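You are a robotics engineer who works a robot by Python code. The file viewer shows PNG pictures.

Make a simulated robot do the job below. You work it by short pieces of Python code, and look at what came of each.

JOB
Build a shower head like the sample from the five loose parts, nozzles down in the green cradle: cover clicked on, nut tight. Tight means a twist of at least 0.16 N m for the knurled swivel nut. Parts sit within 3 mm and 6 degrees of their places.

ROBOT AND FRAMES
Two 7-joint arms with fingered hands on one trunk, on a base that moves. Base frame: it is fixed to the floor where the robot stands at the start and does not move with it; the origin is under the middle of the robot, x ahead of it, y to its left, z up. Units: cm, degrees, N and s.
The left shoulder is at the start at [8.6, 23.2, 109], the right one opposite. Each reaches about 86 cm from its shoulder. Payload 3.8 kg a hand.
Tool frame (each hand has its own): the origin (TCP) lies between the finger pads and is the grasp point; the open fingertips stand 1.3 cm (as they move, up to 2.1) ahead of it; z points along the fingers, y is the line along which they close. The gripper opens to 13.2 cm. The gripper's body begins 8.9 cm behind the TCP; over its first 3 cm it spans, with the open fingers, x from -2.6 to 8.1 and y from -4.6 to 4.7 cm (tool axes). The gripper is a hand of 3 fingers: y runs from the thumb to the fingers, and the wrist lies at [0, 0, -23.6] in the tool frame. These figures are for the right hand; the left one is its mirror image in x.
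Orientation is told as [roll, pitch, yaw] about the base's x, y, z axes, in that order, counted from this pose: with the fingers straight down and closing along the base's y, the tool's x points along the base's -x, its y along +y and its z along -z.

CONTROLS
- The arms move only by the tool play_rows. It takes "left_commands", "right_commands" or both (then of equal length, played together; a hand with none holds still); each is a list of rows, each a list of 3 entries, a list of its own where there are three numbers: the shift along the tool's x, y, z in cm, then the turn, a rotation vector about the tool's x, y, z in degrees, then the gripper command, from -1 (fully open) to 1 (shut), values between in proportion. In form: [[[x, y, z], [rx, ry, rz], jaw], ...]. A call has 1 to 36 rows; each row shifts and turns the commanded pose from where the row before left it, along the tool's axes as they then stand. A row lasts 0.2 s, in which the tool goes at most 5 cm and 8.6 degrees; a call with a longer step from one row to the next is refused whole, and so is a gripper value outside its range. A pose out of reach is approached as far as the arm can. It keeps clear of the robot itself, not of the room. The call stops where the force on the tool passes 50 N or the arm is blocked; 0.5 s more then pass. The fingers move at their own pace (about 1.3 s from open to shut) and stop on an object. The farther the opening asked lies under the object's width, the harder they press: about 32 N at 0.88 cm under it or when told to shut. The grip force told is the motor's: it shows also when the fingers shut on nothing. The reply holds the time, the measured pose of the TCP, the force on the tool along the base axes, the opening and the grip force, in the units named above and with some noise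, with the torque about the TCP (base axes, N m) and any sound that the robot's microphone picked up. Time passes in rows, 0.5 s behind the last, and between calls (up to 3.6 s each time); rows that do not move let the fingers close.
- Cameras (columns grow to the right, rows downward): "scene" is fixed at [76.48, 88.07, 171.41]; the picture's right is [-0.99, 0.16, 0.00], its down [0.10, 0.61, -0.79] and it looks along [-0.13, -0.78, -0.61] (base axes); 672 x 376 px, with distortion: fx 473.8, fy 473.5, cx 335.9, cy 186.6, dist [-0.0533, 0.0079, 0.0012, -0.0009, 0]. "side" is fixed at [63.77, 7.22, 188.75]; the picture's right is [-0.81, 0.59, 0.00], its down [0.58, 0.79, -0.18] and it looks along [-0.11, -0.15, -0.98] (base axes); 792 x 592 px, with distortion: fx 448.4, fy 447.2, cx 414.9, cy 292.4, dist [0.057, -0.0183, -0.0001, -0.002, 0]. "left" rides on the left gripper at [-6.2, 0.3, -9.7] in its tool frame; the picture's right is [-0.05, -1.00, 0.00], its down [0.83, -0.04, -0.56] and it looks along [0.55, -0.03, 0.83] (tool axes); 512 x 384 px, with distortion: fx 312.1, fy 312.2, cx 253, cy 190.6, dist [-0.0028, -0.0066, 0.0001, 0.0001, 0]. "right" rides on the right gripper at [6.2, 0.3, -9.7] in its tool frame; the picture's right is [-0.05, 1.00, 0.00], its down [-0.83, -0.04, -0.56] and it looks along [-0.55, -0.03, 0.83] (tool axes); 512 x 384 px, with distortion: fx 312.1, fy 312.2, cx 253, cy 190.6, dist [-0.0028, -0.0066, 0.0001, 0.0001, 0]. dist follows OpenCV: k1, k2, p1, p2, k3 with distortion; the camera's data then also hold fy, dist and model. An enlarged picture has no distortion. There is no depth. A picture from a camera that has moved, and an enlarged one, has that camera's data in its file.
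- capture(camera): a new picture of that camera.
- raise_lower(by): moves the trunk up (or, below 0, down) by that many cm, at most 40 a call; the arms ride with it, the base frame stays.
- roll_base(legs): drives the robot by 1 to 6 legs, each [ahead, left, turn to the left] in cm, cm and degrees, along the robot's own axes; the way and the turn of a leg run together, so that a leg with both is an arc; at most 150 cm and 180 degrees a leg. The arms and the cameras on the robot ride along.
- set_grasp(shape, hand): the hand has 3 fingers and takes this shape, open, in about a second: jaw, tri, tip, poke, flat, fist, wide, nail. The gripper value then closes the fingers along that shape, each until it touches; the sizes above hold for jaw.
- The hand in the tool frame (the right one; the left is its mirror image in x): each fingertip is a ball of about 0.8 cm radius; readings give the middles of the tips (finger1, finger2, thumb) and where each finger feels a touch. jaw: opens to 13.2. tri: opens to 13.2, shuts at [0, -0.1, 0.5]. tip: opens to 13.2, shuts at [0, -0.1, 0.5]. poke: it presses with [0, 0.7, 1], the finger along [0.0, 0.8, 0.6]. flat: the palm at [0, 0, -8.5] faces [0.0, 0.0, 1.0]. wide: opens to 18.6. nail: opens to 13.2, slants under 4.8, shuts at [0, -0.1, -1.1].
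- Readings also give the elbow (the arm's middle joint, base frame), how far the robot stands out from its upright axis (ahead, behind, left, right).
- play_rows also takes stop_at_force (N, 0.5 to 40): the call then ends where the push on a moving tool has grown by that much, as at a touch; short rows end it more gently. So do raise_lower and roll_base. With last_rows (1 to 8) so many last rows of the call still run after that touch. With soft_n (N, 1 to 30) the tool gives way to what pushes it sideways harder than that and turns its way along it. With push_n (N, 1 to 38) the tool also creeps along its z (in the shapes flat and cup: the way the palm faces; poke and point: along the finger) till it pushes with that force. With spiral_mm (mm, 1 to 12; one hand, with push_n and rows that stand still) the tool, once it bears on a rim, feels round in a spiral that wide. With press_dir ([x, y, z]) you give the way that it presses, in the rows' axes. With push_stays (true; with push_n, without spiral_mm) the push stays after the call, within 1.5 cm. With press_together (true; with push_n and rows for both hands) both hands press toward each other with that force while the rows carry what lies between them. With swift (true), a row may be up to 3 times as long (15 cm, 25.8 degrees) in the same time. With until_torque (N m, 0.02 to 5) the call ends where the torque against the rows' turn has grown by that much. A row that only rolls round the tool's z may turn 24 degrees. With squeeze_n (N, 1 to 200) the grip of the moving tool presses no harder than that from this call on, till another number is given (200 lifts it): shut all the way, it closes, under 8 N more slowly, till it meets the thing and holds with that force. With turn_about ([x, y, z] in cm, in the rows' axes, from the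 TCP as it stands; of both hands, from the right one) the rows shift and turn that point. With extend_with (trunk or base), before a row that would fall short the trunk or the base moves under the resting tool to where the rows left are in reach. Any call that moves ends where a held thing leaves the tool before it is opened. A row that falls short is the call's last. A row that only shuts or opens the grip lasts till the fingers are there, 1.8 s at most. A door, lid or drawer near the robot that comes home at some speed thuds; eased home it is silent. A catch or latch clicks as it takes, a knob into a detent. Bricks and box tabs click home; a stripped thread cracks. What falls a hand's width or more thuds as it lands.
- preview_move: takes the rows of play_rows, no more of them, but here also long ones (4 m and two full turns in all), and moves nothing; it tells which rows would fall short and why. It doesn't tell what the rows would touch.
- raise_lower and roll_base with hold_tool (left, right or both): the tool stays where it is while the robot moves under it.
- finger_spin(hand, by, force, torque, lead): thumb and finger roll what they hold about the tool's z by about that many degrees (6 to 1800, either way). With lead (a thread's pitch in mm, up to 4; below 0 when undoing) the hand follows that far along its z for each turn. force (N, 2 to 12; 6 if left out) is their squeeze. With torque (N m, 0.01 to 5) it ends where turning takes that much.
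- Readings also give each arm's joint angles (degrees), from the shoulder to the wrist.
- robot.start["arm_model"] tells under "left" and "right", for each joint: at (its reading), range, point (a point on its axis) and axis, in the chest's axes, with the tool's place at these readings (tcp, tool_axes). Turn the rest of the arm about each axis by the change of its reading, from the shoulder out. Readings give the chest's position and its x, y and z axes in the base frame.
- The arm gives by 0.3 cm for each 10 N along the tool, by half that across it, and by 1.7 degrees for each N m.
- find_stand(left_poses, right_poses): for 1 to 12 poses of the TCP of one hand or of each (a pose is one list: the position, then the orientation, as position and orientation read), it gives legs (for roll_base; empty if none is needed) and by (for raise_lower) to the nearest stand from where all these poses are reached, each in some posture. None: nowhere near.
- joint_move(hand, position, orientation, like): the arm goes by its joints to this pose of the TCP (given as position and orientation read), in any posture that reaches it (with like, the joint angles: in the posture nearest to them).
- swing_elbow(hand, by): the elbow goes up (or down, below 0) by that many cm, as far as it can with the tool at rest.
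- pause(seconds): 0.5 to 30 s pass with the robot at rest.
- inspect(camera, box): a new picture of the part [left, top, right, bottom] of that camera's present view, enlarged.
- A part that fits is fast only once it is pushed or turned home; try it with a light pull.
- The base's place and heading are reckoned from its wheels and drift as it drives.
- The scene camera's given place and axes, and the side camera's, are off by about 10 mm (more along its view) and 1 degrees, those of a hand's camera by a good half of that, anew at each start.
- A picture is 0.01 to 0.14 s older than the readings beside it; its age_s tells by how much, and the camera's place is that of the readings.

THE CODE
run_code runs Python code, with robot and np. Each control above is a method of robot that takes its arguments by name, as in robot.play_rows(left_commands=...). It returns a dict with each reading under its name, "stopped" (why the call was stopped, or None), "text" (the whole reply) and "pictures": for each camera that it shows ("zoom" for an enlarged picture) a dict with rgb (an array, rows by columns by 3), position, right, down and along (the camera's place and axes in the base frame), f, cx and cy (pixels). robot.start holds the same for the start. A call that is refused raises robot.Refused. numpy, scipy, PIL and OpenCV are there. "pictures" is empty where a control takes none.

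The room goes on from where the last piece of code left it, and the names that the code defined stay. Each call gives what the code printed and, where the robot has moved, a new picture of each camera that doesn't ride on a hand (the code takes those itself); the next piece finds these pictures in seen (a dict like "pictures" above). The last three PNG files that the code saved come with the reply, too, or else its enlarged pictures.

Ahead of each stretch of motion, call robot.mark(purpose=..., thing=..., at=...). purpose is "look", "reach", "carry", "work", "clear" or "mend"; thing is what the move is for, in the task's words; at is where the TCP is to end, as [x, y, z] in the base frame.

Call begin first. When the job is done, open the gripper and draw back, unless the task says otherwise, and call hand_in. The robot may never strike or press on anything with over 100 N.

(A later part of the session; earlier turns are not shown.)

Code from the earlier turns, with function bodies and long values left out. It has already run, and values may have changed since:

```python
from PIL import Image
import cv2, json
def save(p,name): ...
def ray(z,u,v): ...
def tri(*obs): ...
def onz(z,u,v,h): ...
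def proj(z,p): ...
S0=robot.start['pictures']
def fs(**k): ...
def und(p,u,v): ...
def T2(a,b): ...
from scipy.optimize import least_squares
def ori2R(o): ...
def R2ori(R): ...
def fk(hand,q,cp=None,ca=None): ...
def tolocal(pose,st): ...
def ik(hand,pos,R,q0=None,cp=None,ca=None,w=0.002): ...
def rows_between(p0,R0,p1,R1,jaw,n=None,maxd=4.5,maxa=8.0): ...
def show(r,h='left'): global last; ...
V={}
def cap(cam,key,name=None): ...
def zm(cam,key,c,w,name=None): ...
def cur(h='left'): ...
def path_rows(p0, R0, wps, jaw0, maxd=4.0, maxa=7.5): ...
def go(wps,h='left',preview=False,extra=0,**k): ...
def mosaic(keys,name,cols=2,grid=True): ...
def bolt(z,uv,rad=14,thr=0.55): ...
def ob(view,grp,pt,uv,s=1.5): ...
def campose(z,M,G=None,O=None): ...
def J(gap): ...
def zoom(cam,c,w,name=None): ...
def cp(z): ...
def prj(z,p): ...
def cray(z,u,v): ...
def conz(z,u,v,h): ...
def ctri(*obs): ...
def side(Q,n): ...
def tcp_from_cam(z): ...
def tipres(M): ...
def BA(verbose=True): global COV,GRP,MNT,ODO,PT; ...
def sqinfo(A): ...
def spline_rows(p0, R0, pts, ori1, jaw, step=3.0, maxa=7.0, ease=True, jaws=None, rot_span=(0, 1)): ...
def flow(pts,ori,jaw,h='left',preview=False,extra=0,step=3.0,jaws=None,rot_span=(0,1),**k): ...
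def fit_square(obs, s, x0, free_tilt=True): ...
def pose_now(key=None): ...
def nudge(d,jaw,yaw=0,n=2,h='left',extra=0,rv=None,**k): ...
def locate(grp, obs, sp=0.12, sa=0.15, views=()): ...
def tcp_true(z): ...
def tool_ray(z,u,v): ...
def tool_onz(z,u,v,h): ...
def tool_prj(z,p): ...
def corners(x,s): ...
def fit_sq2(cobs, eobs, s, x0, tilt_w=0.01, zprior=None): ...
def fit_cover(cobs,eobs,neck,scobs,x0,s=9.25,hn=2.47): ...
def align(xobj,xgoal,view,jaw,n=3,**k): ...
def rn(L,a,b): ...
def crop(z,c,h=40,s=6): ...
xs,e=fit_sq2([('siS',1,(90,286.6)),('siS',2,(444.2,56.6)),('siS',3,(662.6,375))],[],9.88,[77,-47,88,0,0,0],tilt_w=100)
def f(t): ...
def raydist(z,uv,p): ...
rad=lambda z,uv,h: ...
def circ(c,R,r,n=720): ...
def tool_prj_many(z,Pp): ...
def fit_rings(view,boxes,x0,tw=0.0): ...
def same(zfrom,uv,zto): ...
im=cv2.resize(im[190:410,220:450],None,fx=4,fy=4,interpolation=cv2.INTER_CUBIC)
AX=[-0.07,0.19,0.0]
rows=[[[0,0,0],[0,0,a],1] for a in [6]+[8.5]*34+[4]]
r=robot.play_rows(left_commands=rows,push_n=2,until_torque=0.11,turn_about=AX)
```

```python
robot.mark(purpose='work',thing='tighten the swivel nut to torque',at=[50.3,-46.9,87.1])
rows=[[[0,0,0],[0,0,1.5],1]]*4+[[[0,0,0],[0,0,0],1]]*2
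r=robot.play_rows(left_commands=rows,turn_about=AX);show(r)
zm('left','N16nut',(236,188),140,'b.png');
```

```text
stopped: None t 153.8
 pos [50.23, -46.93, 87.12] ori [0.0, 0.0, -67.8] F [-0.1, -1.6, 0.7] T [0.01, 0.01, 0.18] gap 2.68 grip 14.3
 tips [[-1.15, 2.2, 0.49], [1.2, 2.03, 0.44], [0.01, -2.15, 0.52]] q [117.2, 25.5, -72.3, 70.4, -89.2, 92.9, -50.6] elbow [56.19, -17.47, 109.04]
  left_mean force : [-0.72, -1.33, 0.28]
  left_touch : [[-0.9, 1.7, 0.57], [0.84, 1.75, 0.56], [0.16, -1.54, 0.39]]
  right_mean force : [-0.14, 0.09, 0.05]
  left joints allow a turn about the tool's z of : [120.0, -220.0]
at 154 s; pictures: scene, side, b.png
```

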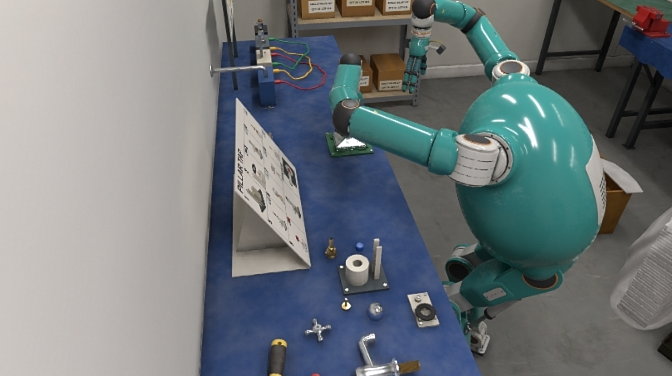

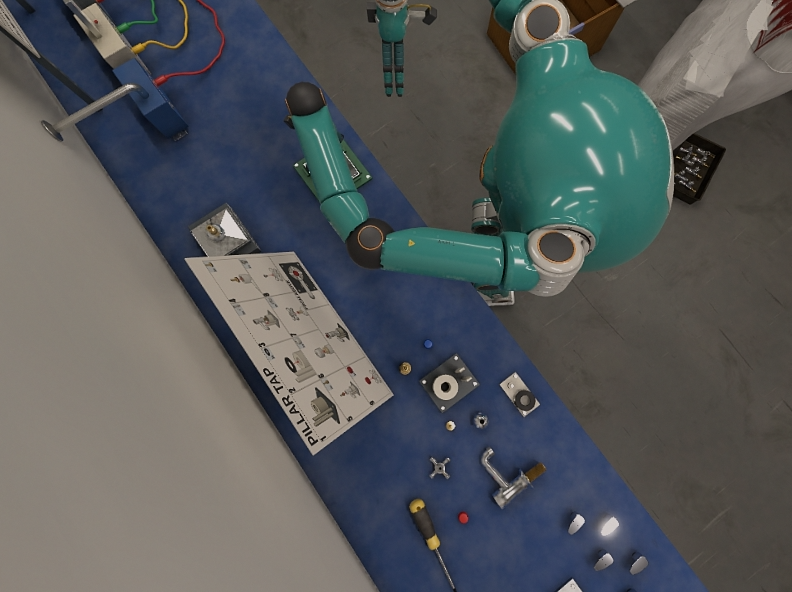

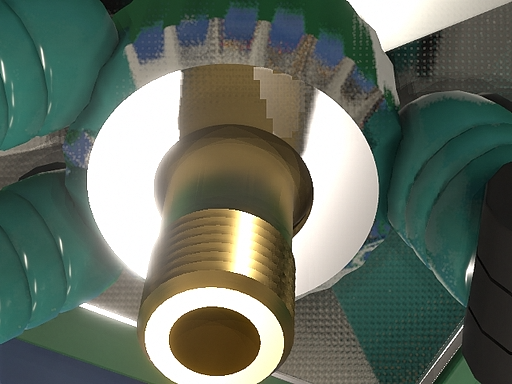

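```python
rows=[[[0,0,0],[0,0,1.0],1]]*3+[[[0,0,0],[0,0,0],1]]*2
r=robot.play_rows(left_commands=rows,turn_about=AX);show(r)
zm('left','N17nut',(236,188),140,'b.png');
r=robot.pause(seconds=0.5);print(r['left_torque'],r['left_orientation'])
```

```text
stopped: None t 154.9
 pos [50.23, -46.93, 87.12] ori [0.0, 0.1, -70.3] F [-0.5, -0.7, 0.0] T [0.04, -0.06, 0.28] gap 2.68 grip 13.5
 tips [[-1.15, 2.2, 0.49], [1.2, 2.03, 0.44], [0.01, -2.15, 0.52]] q [117.2, 25.5, -72.3, 70.5, -89.3, 92.9, -53.1] elbow [56.19, -17.47, 109.04]
  left_mean force : [0.01, -0.58, 0.2]
  left_touch : [[-0.88, 1.72, 0.49], [0.78, 1.71, 0.43], [0.05, -1.6, 0.4]]
  right_mean force : [0.13, 0.1, -0.17]
  left joints allow a turn about the tool's z of : [110.0, -220.0]
[0.0, 0.02, 0.29] [0.0, 0.1, -70.3]
at 155 s; pictures: scene, side, b.png
```

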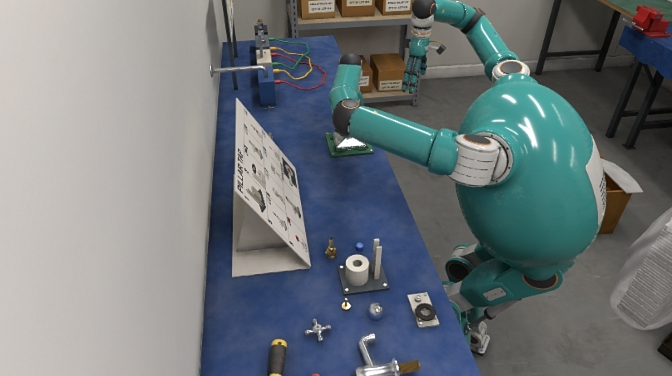

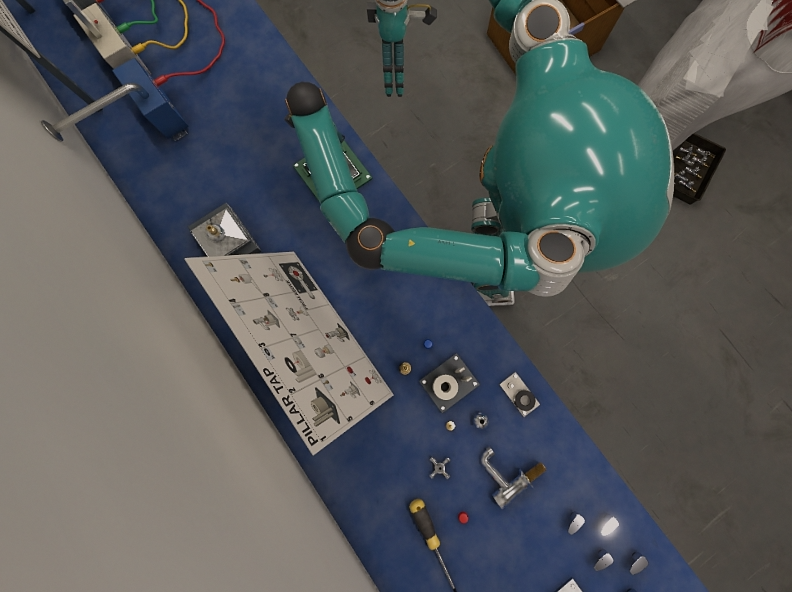

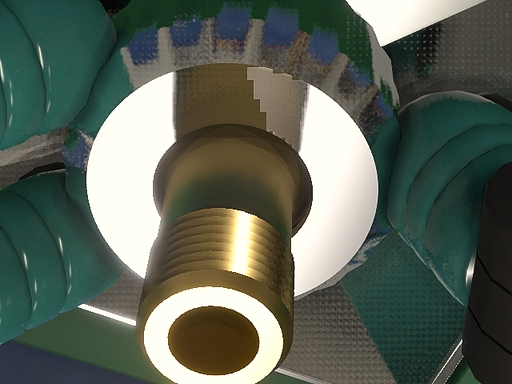

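```python
robot.mark(purpose='clear',thing='finished shower head',at=[46,-28,102])
rows=[[[0,0,0],[0,0,0],J(5.2)],[[0,0,-0.6],[0,0,0],J(5.2)],[[0,0,-2.0],[0,0,0],J(5.5)],[[0,0,-3.2],[0,0,0],J(6.5)]]
r=robot.play_rows(left_commands=rows);show(r)
cap('left','F1','a.png');zm('left','F1top',(236,135),110)
r=flow([[49.8,-44,97.5],[46,-27,102]],[0,0,-40],-1,step=3.2,jaws=([0,0.7,1],[J(6.5),-1,-1]))
zm('side','siF',(333,168),90,'b.png');zm('scene','scF',(349,137),62,'c.png');
```

```text
stopped: None t 157.5
 pos [50.32, -46.78, 93.1] ori [-0.1, 0.1, -70.8] F [0.5, -1.1, 0.2] T [-0.02, -0.02, 0.0] gap 6.42 grip 0.0
 tips [[-1.21, 4.0, 0.61], [1.24, 4.0, 0.49], [-0.06, -4.11, 0.44]] q [122.3, 26.3, -69.6, 68.5, -85.9, 97.9, -54.4] elbow [55.89, -17.97, 112.5]
  left joints allow a turn about the tool's z of : [110.0, -230.0]
8 rows: every row is in reach
stopped: None t 159.7
 pos [46.09, -26.71, 101.86] ori [-0.1, 0.1, -40.0] F [0.2, -0.5, -0.4] T [0.0, 0.03, -0.03] gap 13.17 grip 0.0
 tips [[-1.23, 7.32, 0.4], [1.16, 7.36, 0.54], [-0.05, -7.46, 0.37]] q [126.8, 57.7, -63.2, 116.5, -65.4, 100.1, -1.8] elbow [62.14, -2.18, 119.12]
  left joints allow a turn about the tool's z of : [170.0, -190.0]
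at 160 s; pictures: scene, side, a.png, b.png, c.png
```

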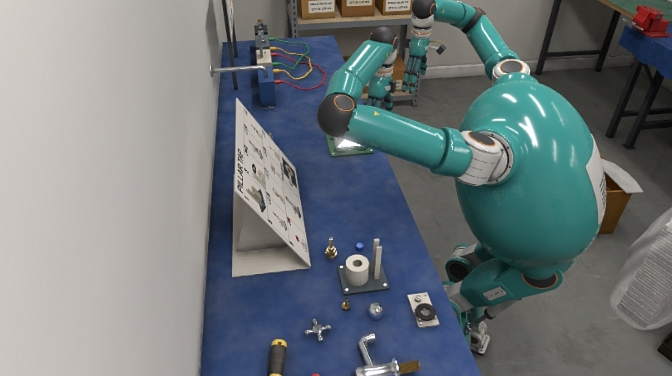

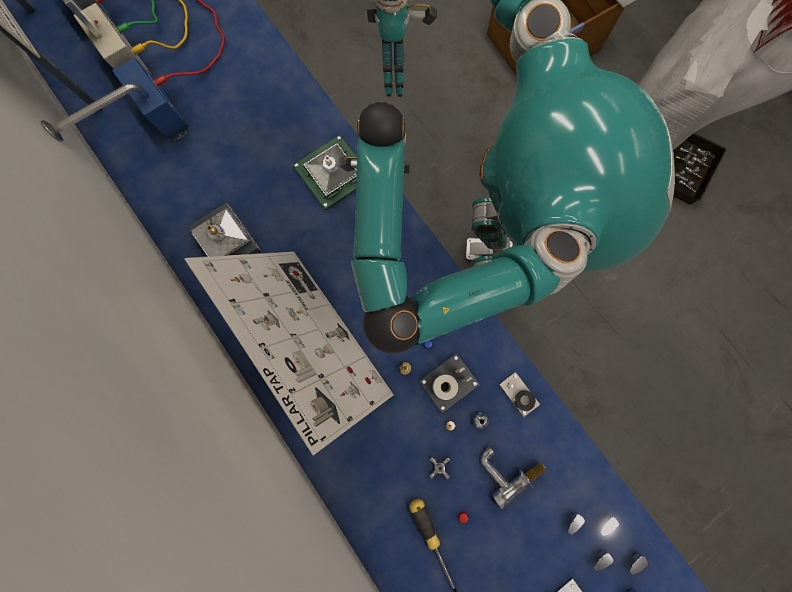

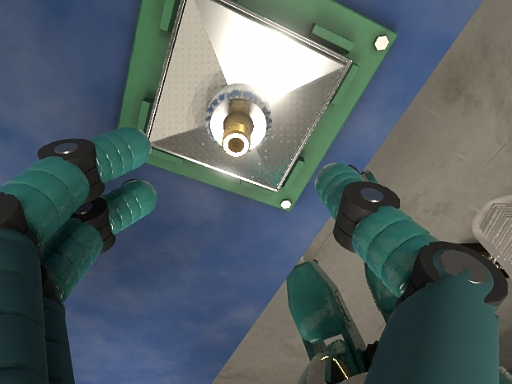

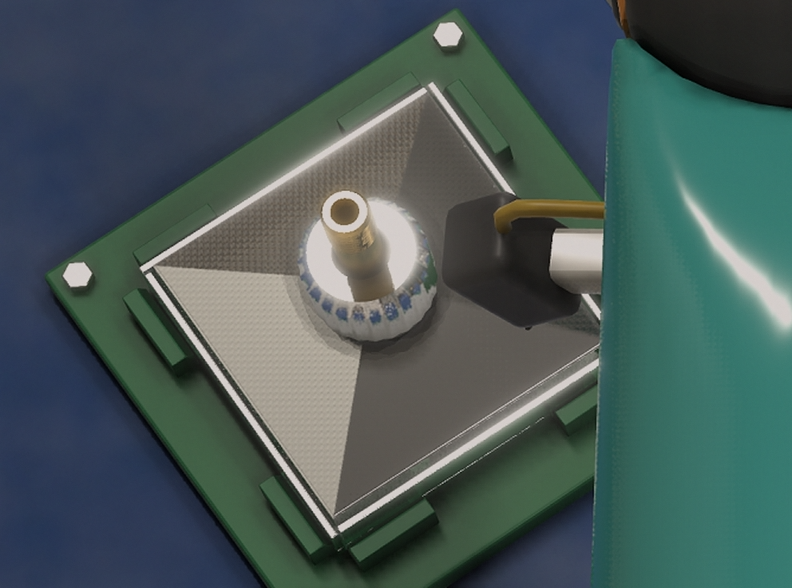

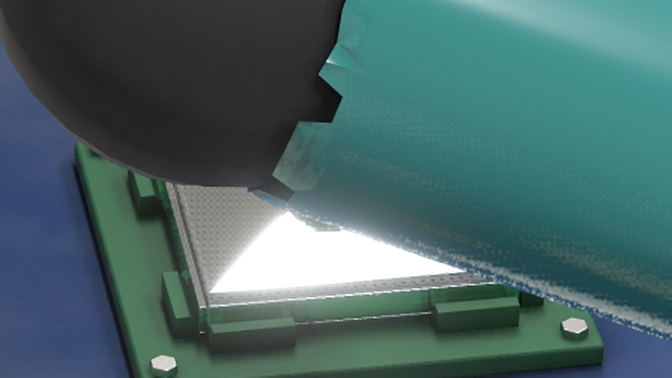

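```python
zm('right','RF',(395,215),170,'a.png')
xF,e=fit_sq2([('siF',1,(140,268)),('siF',2,(432,84)),('siF',0,(337,535))],[],9.88,[50.4,-46.8,84.2,0,0,0],tilt_w=100,zprior=(84.19,0.02));print('frame',xF,e.round(1))
for n,uv,h in [('stem top',(344,211),5.65),('nut top',(362,250),3.35)]:
    r=least_squares(lambda t:prj(V['siF'],xF[:3]+[0,0,t[0]])-np.array(uv),[h]);print(n,'over rim',r.x,'residual px',r.fun,'sample',h)
now=robot.capture(camera='side')['pictures']['side']['rgb'].astype(np.uint8);then=S0['side']['rgb'].astype(np.uint8)
Image.fromarray(np.hstack([then[180:592,170:660],now[180:592,170:660]])).save('b.png')
```

```text
frame [ 50.3  -46.69  84.19   0.    -0.    -0.75] [ 1.8  1.1 -0.2 -2.9 -1.6  1.7  0.  -0.1 -0.1]
stem top over rim [5.69] residual px [ 1.69 -0.68] sample 5.65
nut top over rim [3.4] residual px [-0.36  0.14] sample 3.35
at 160 s; pictures: a.png, b.png
```

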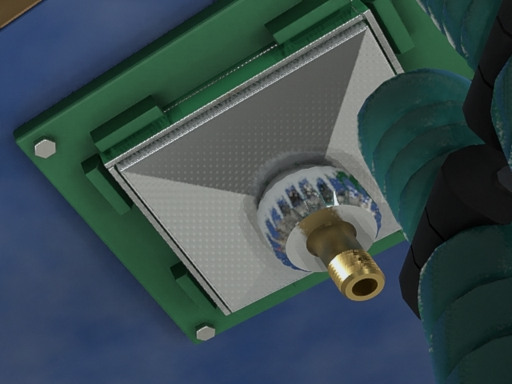

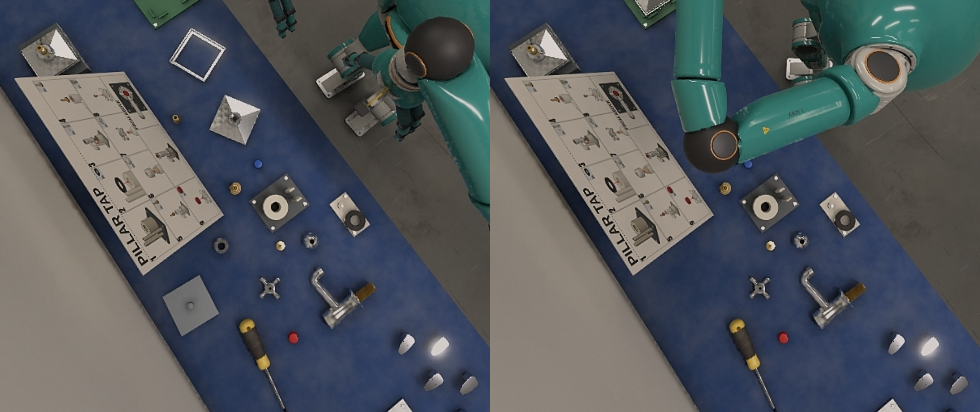

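Request:
hand_in()

```text
Handed in.
```

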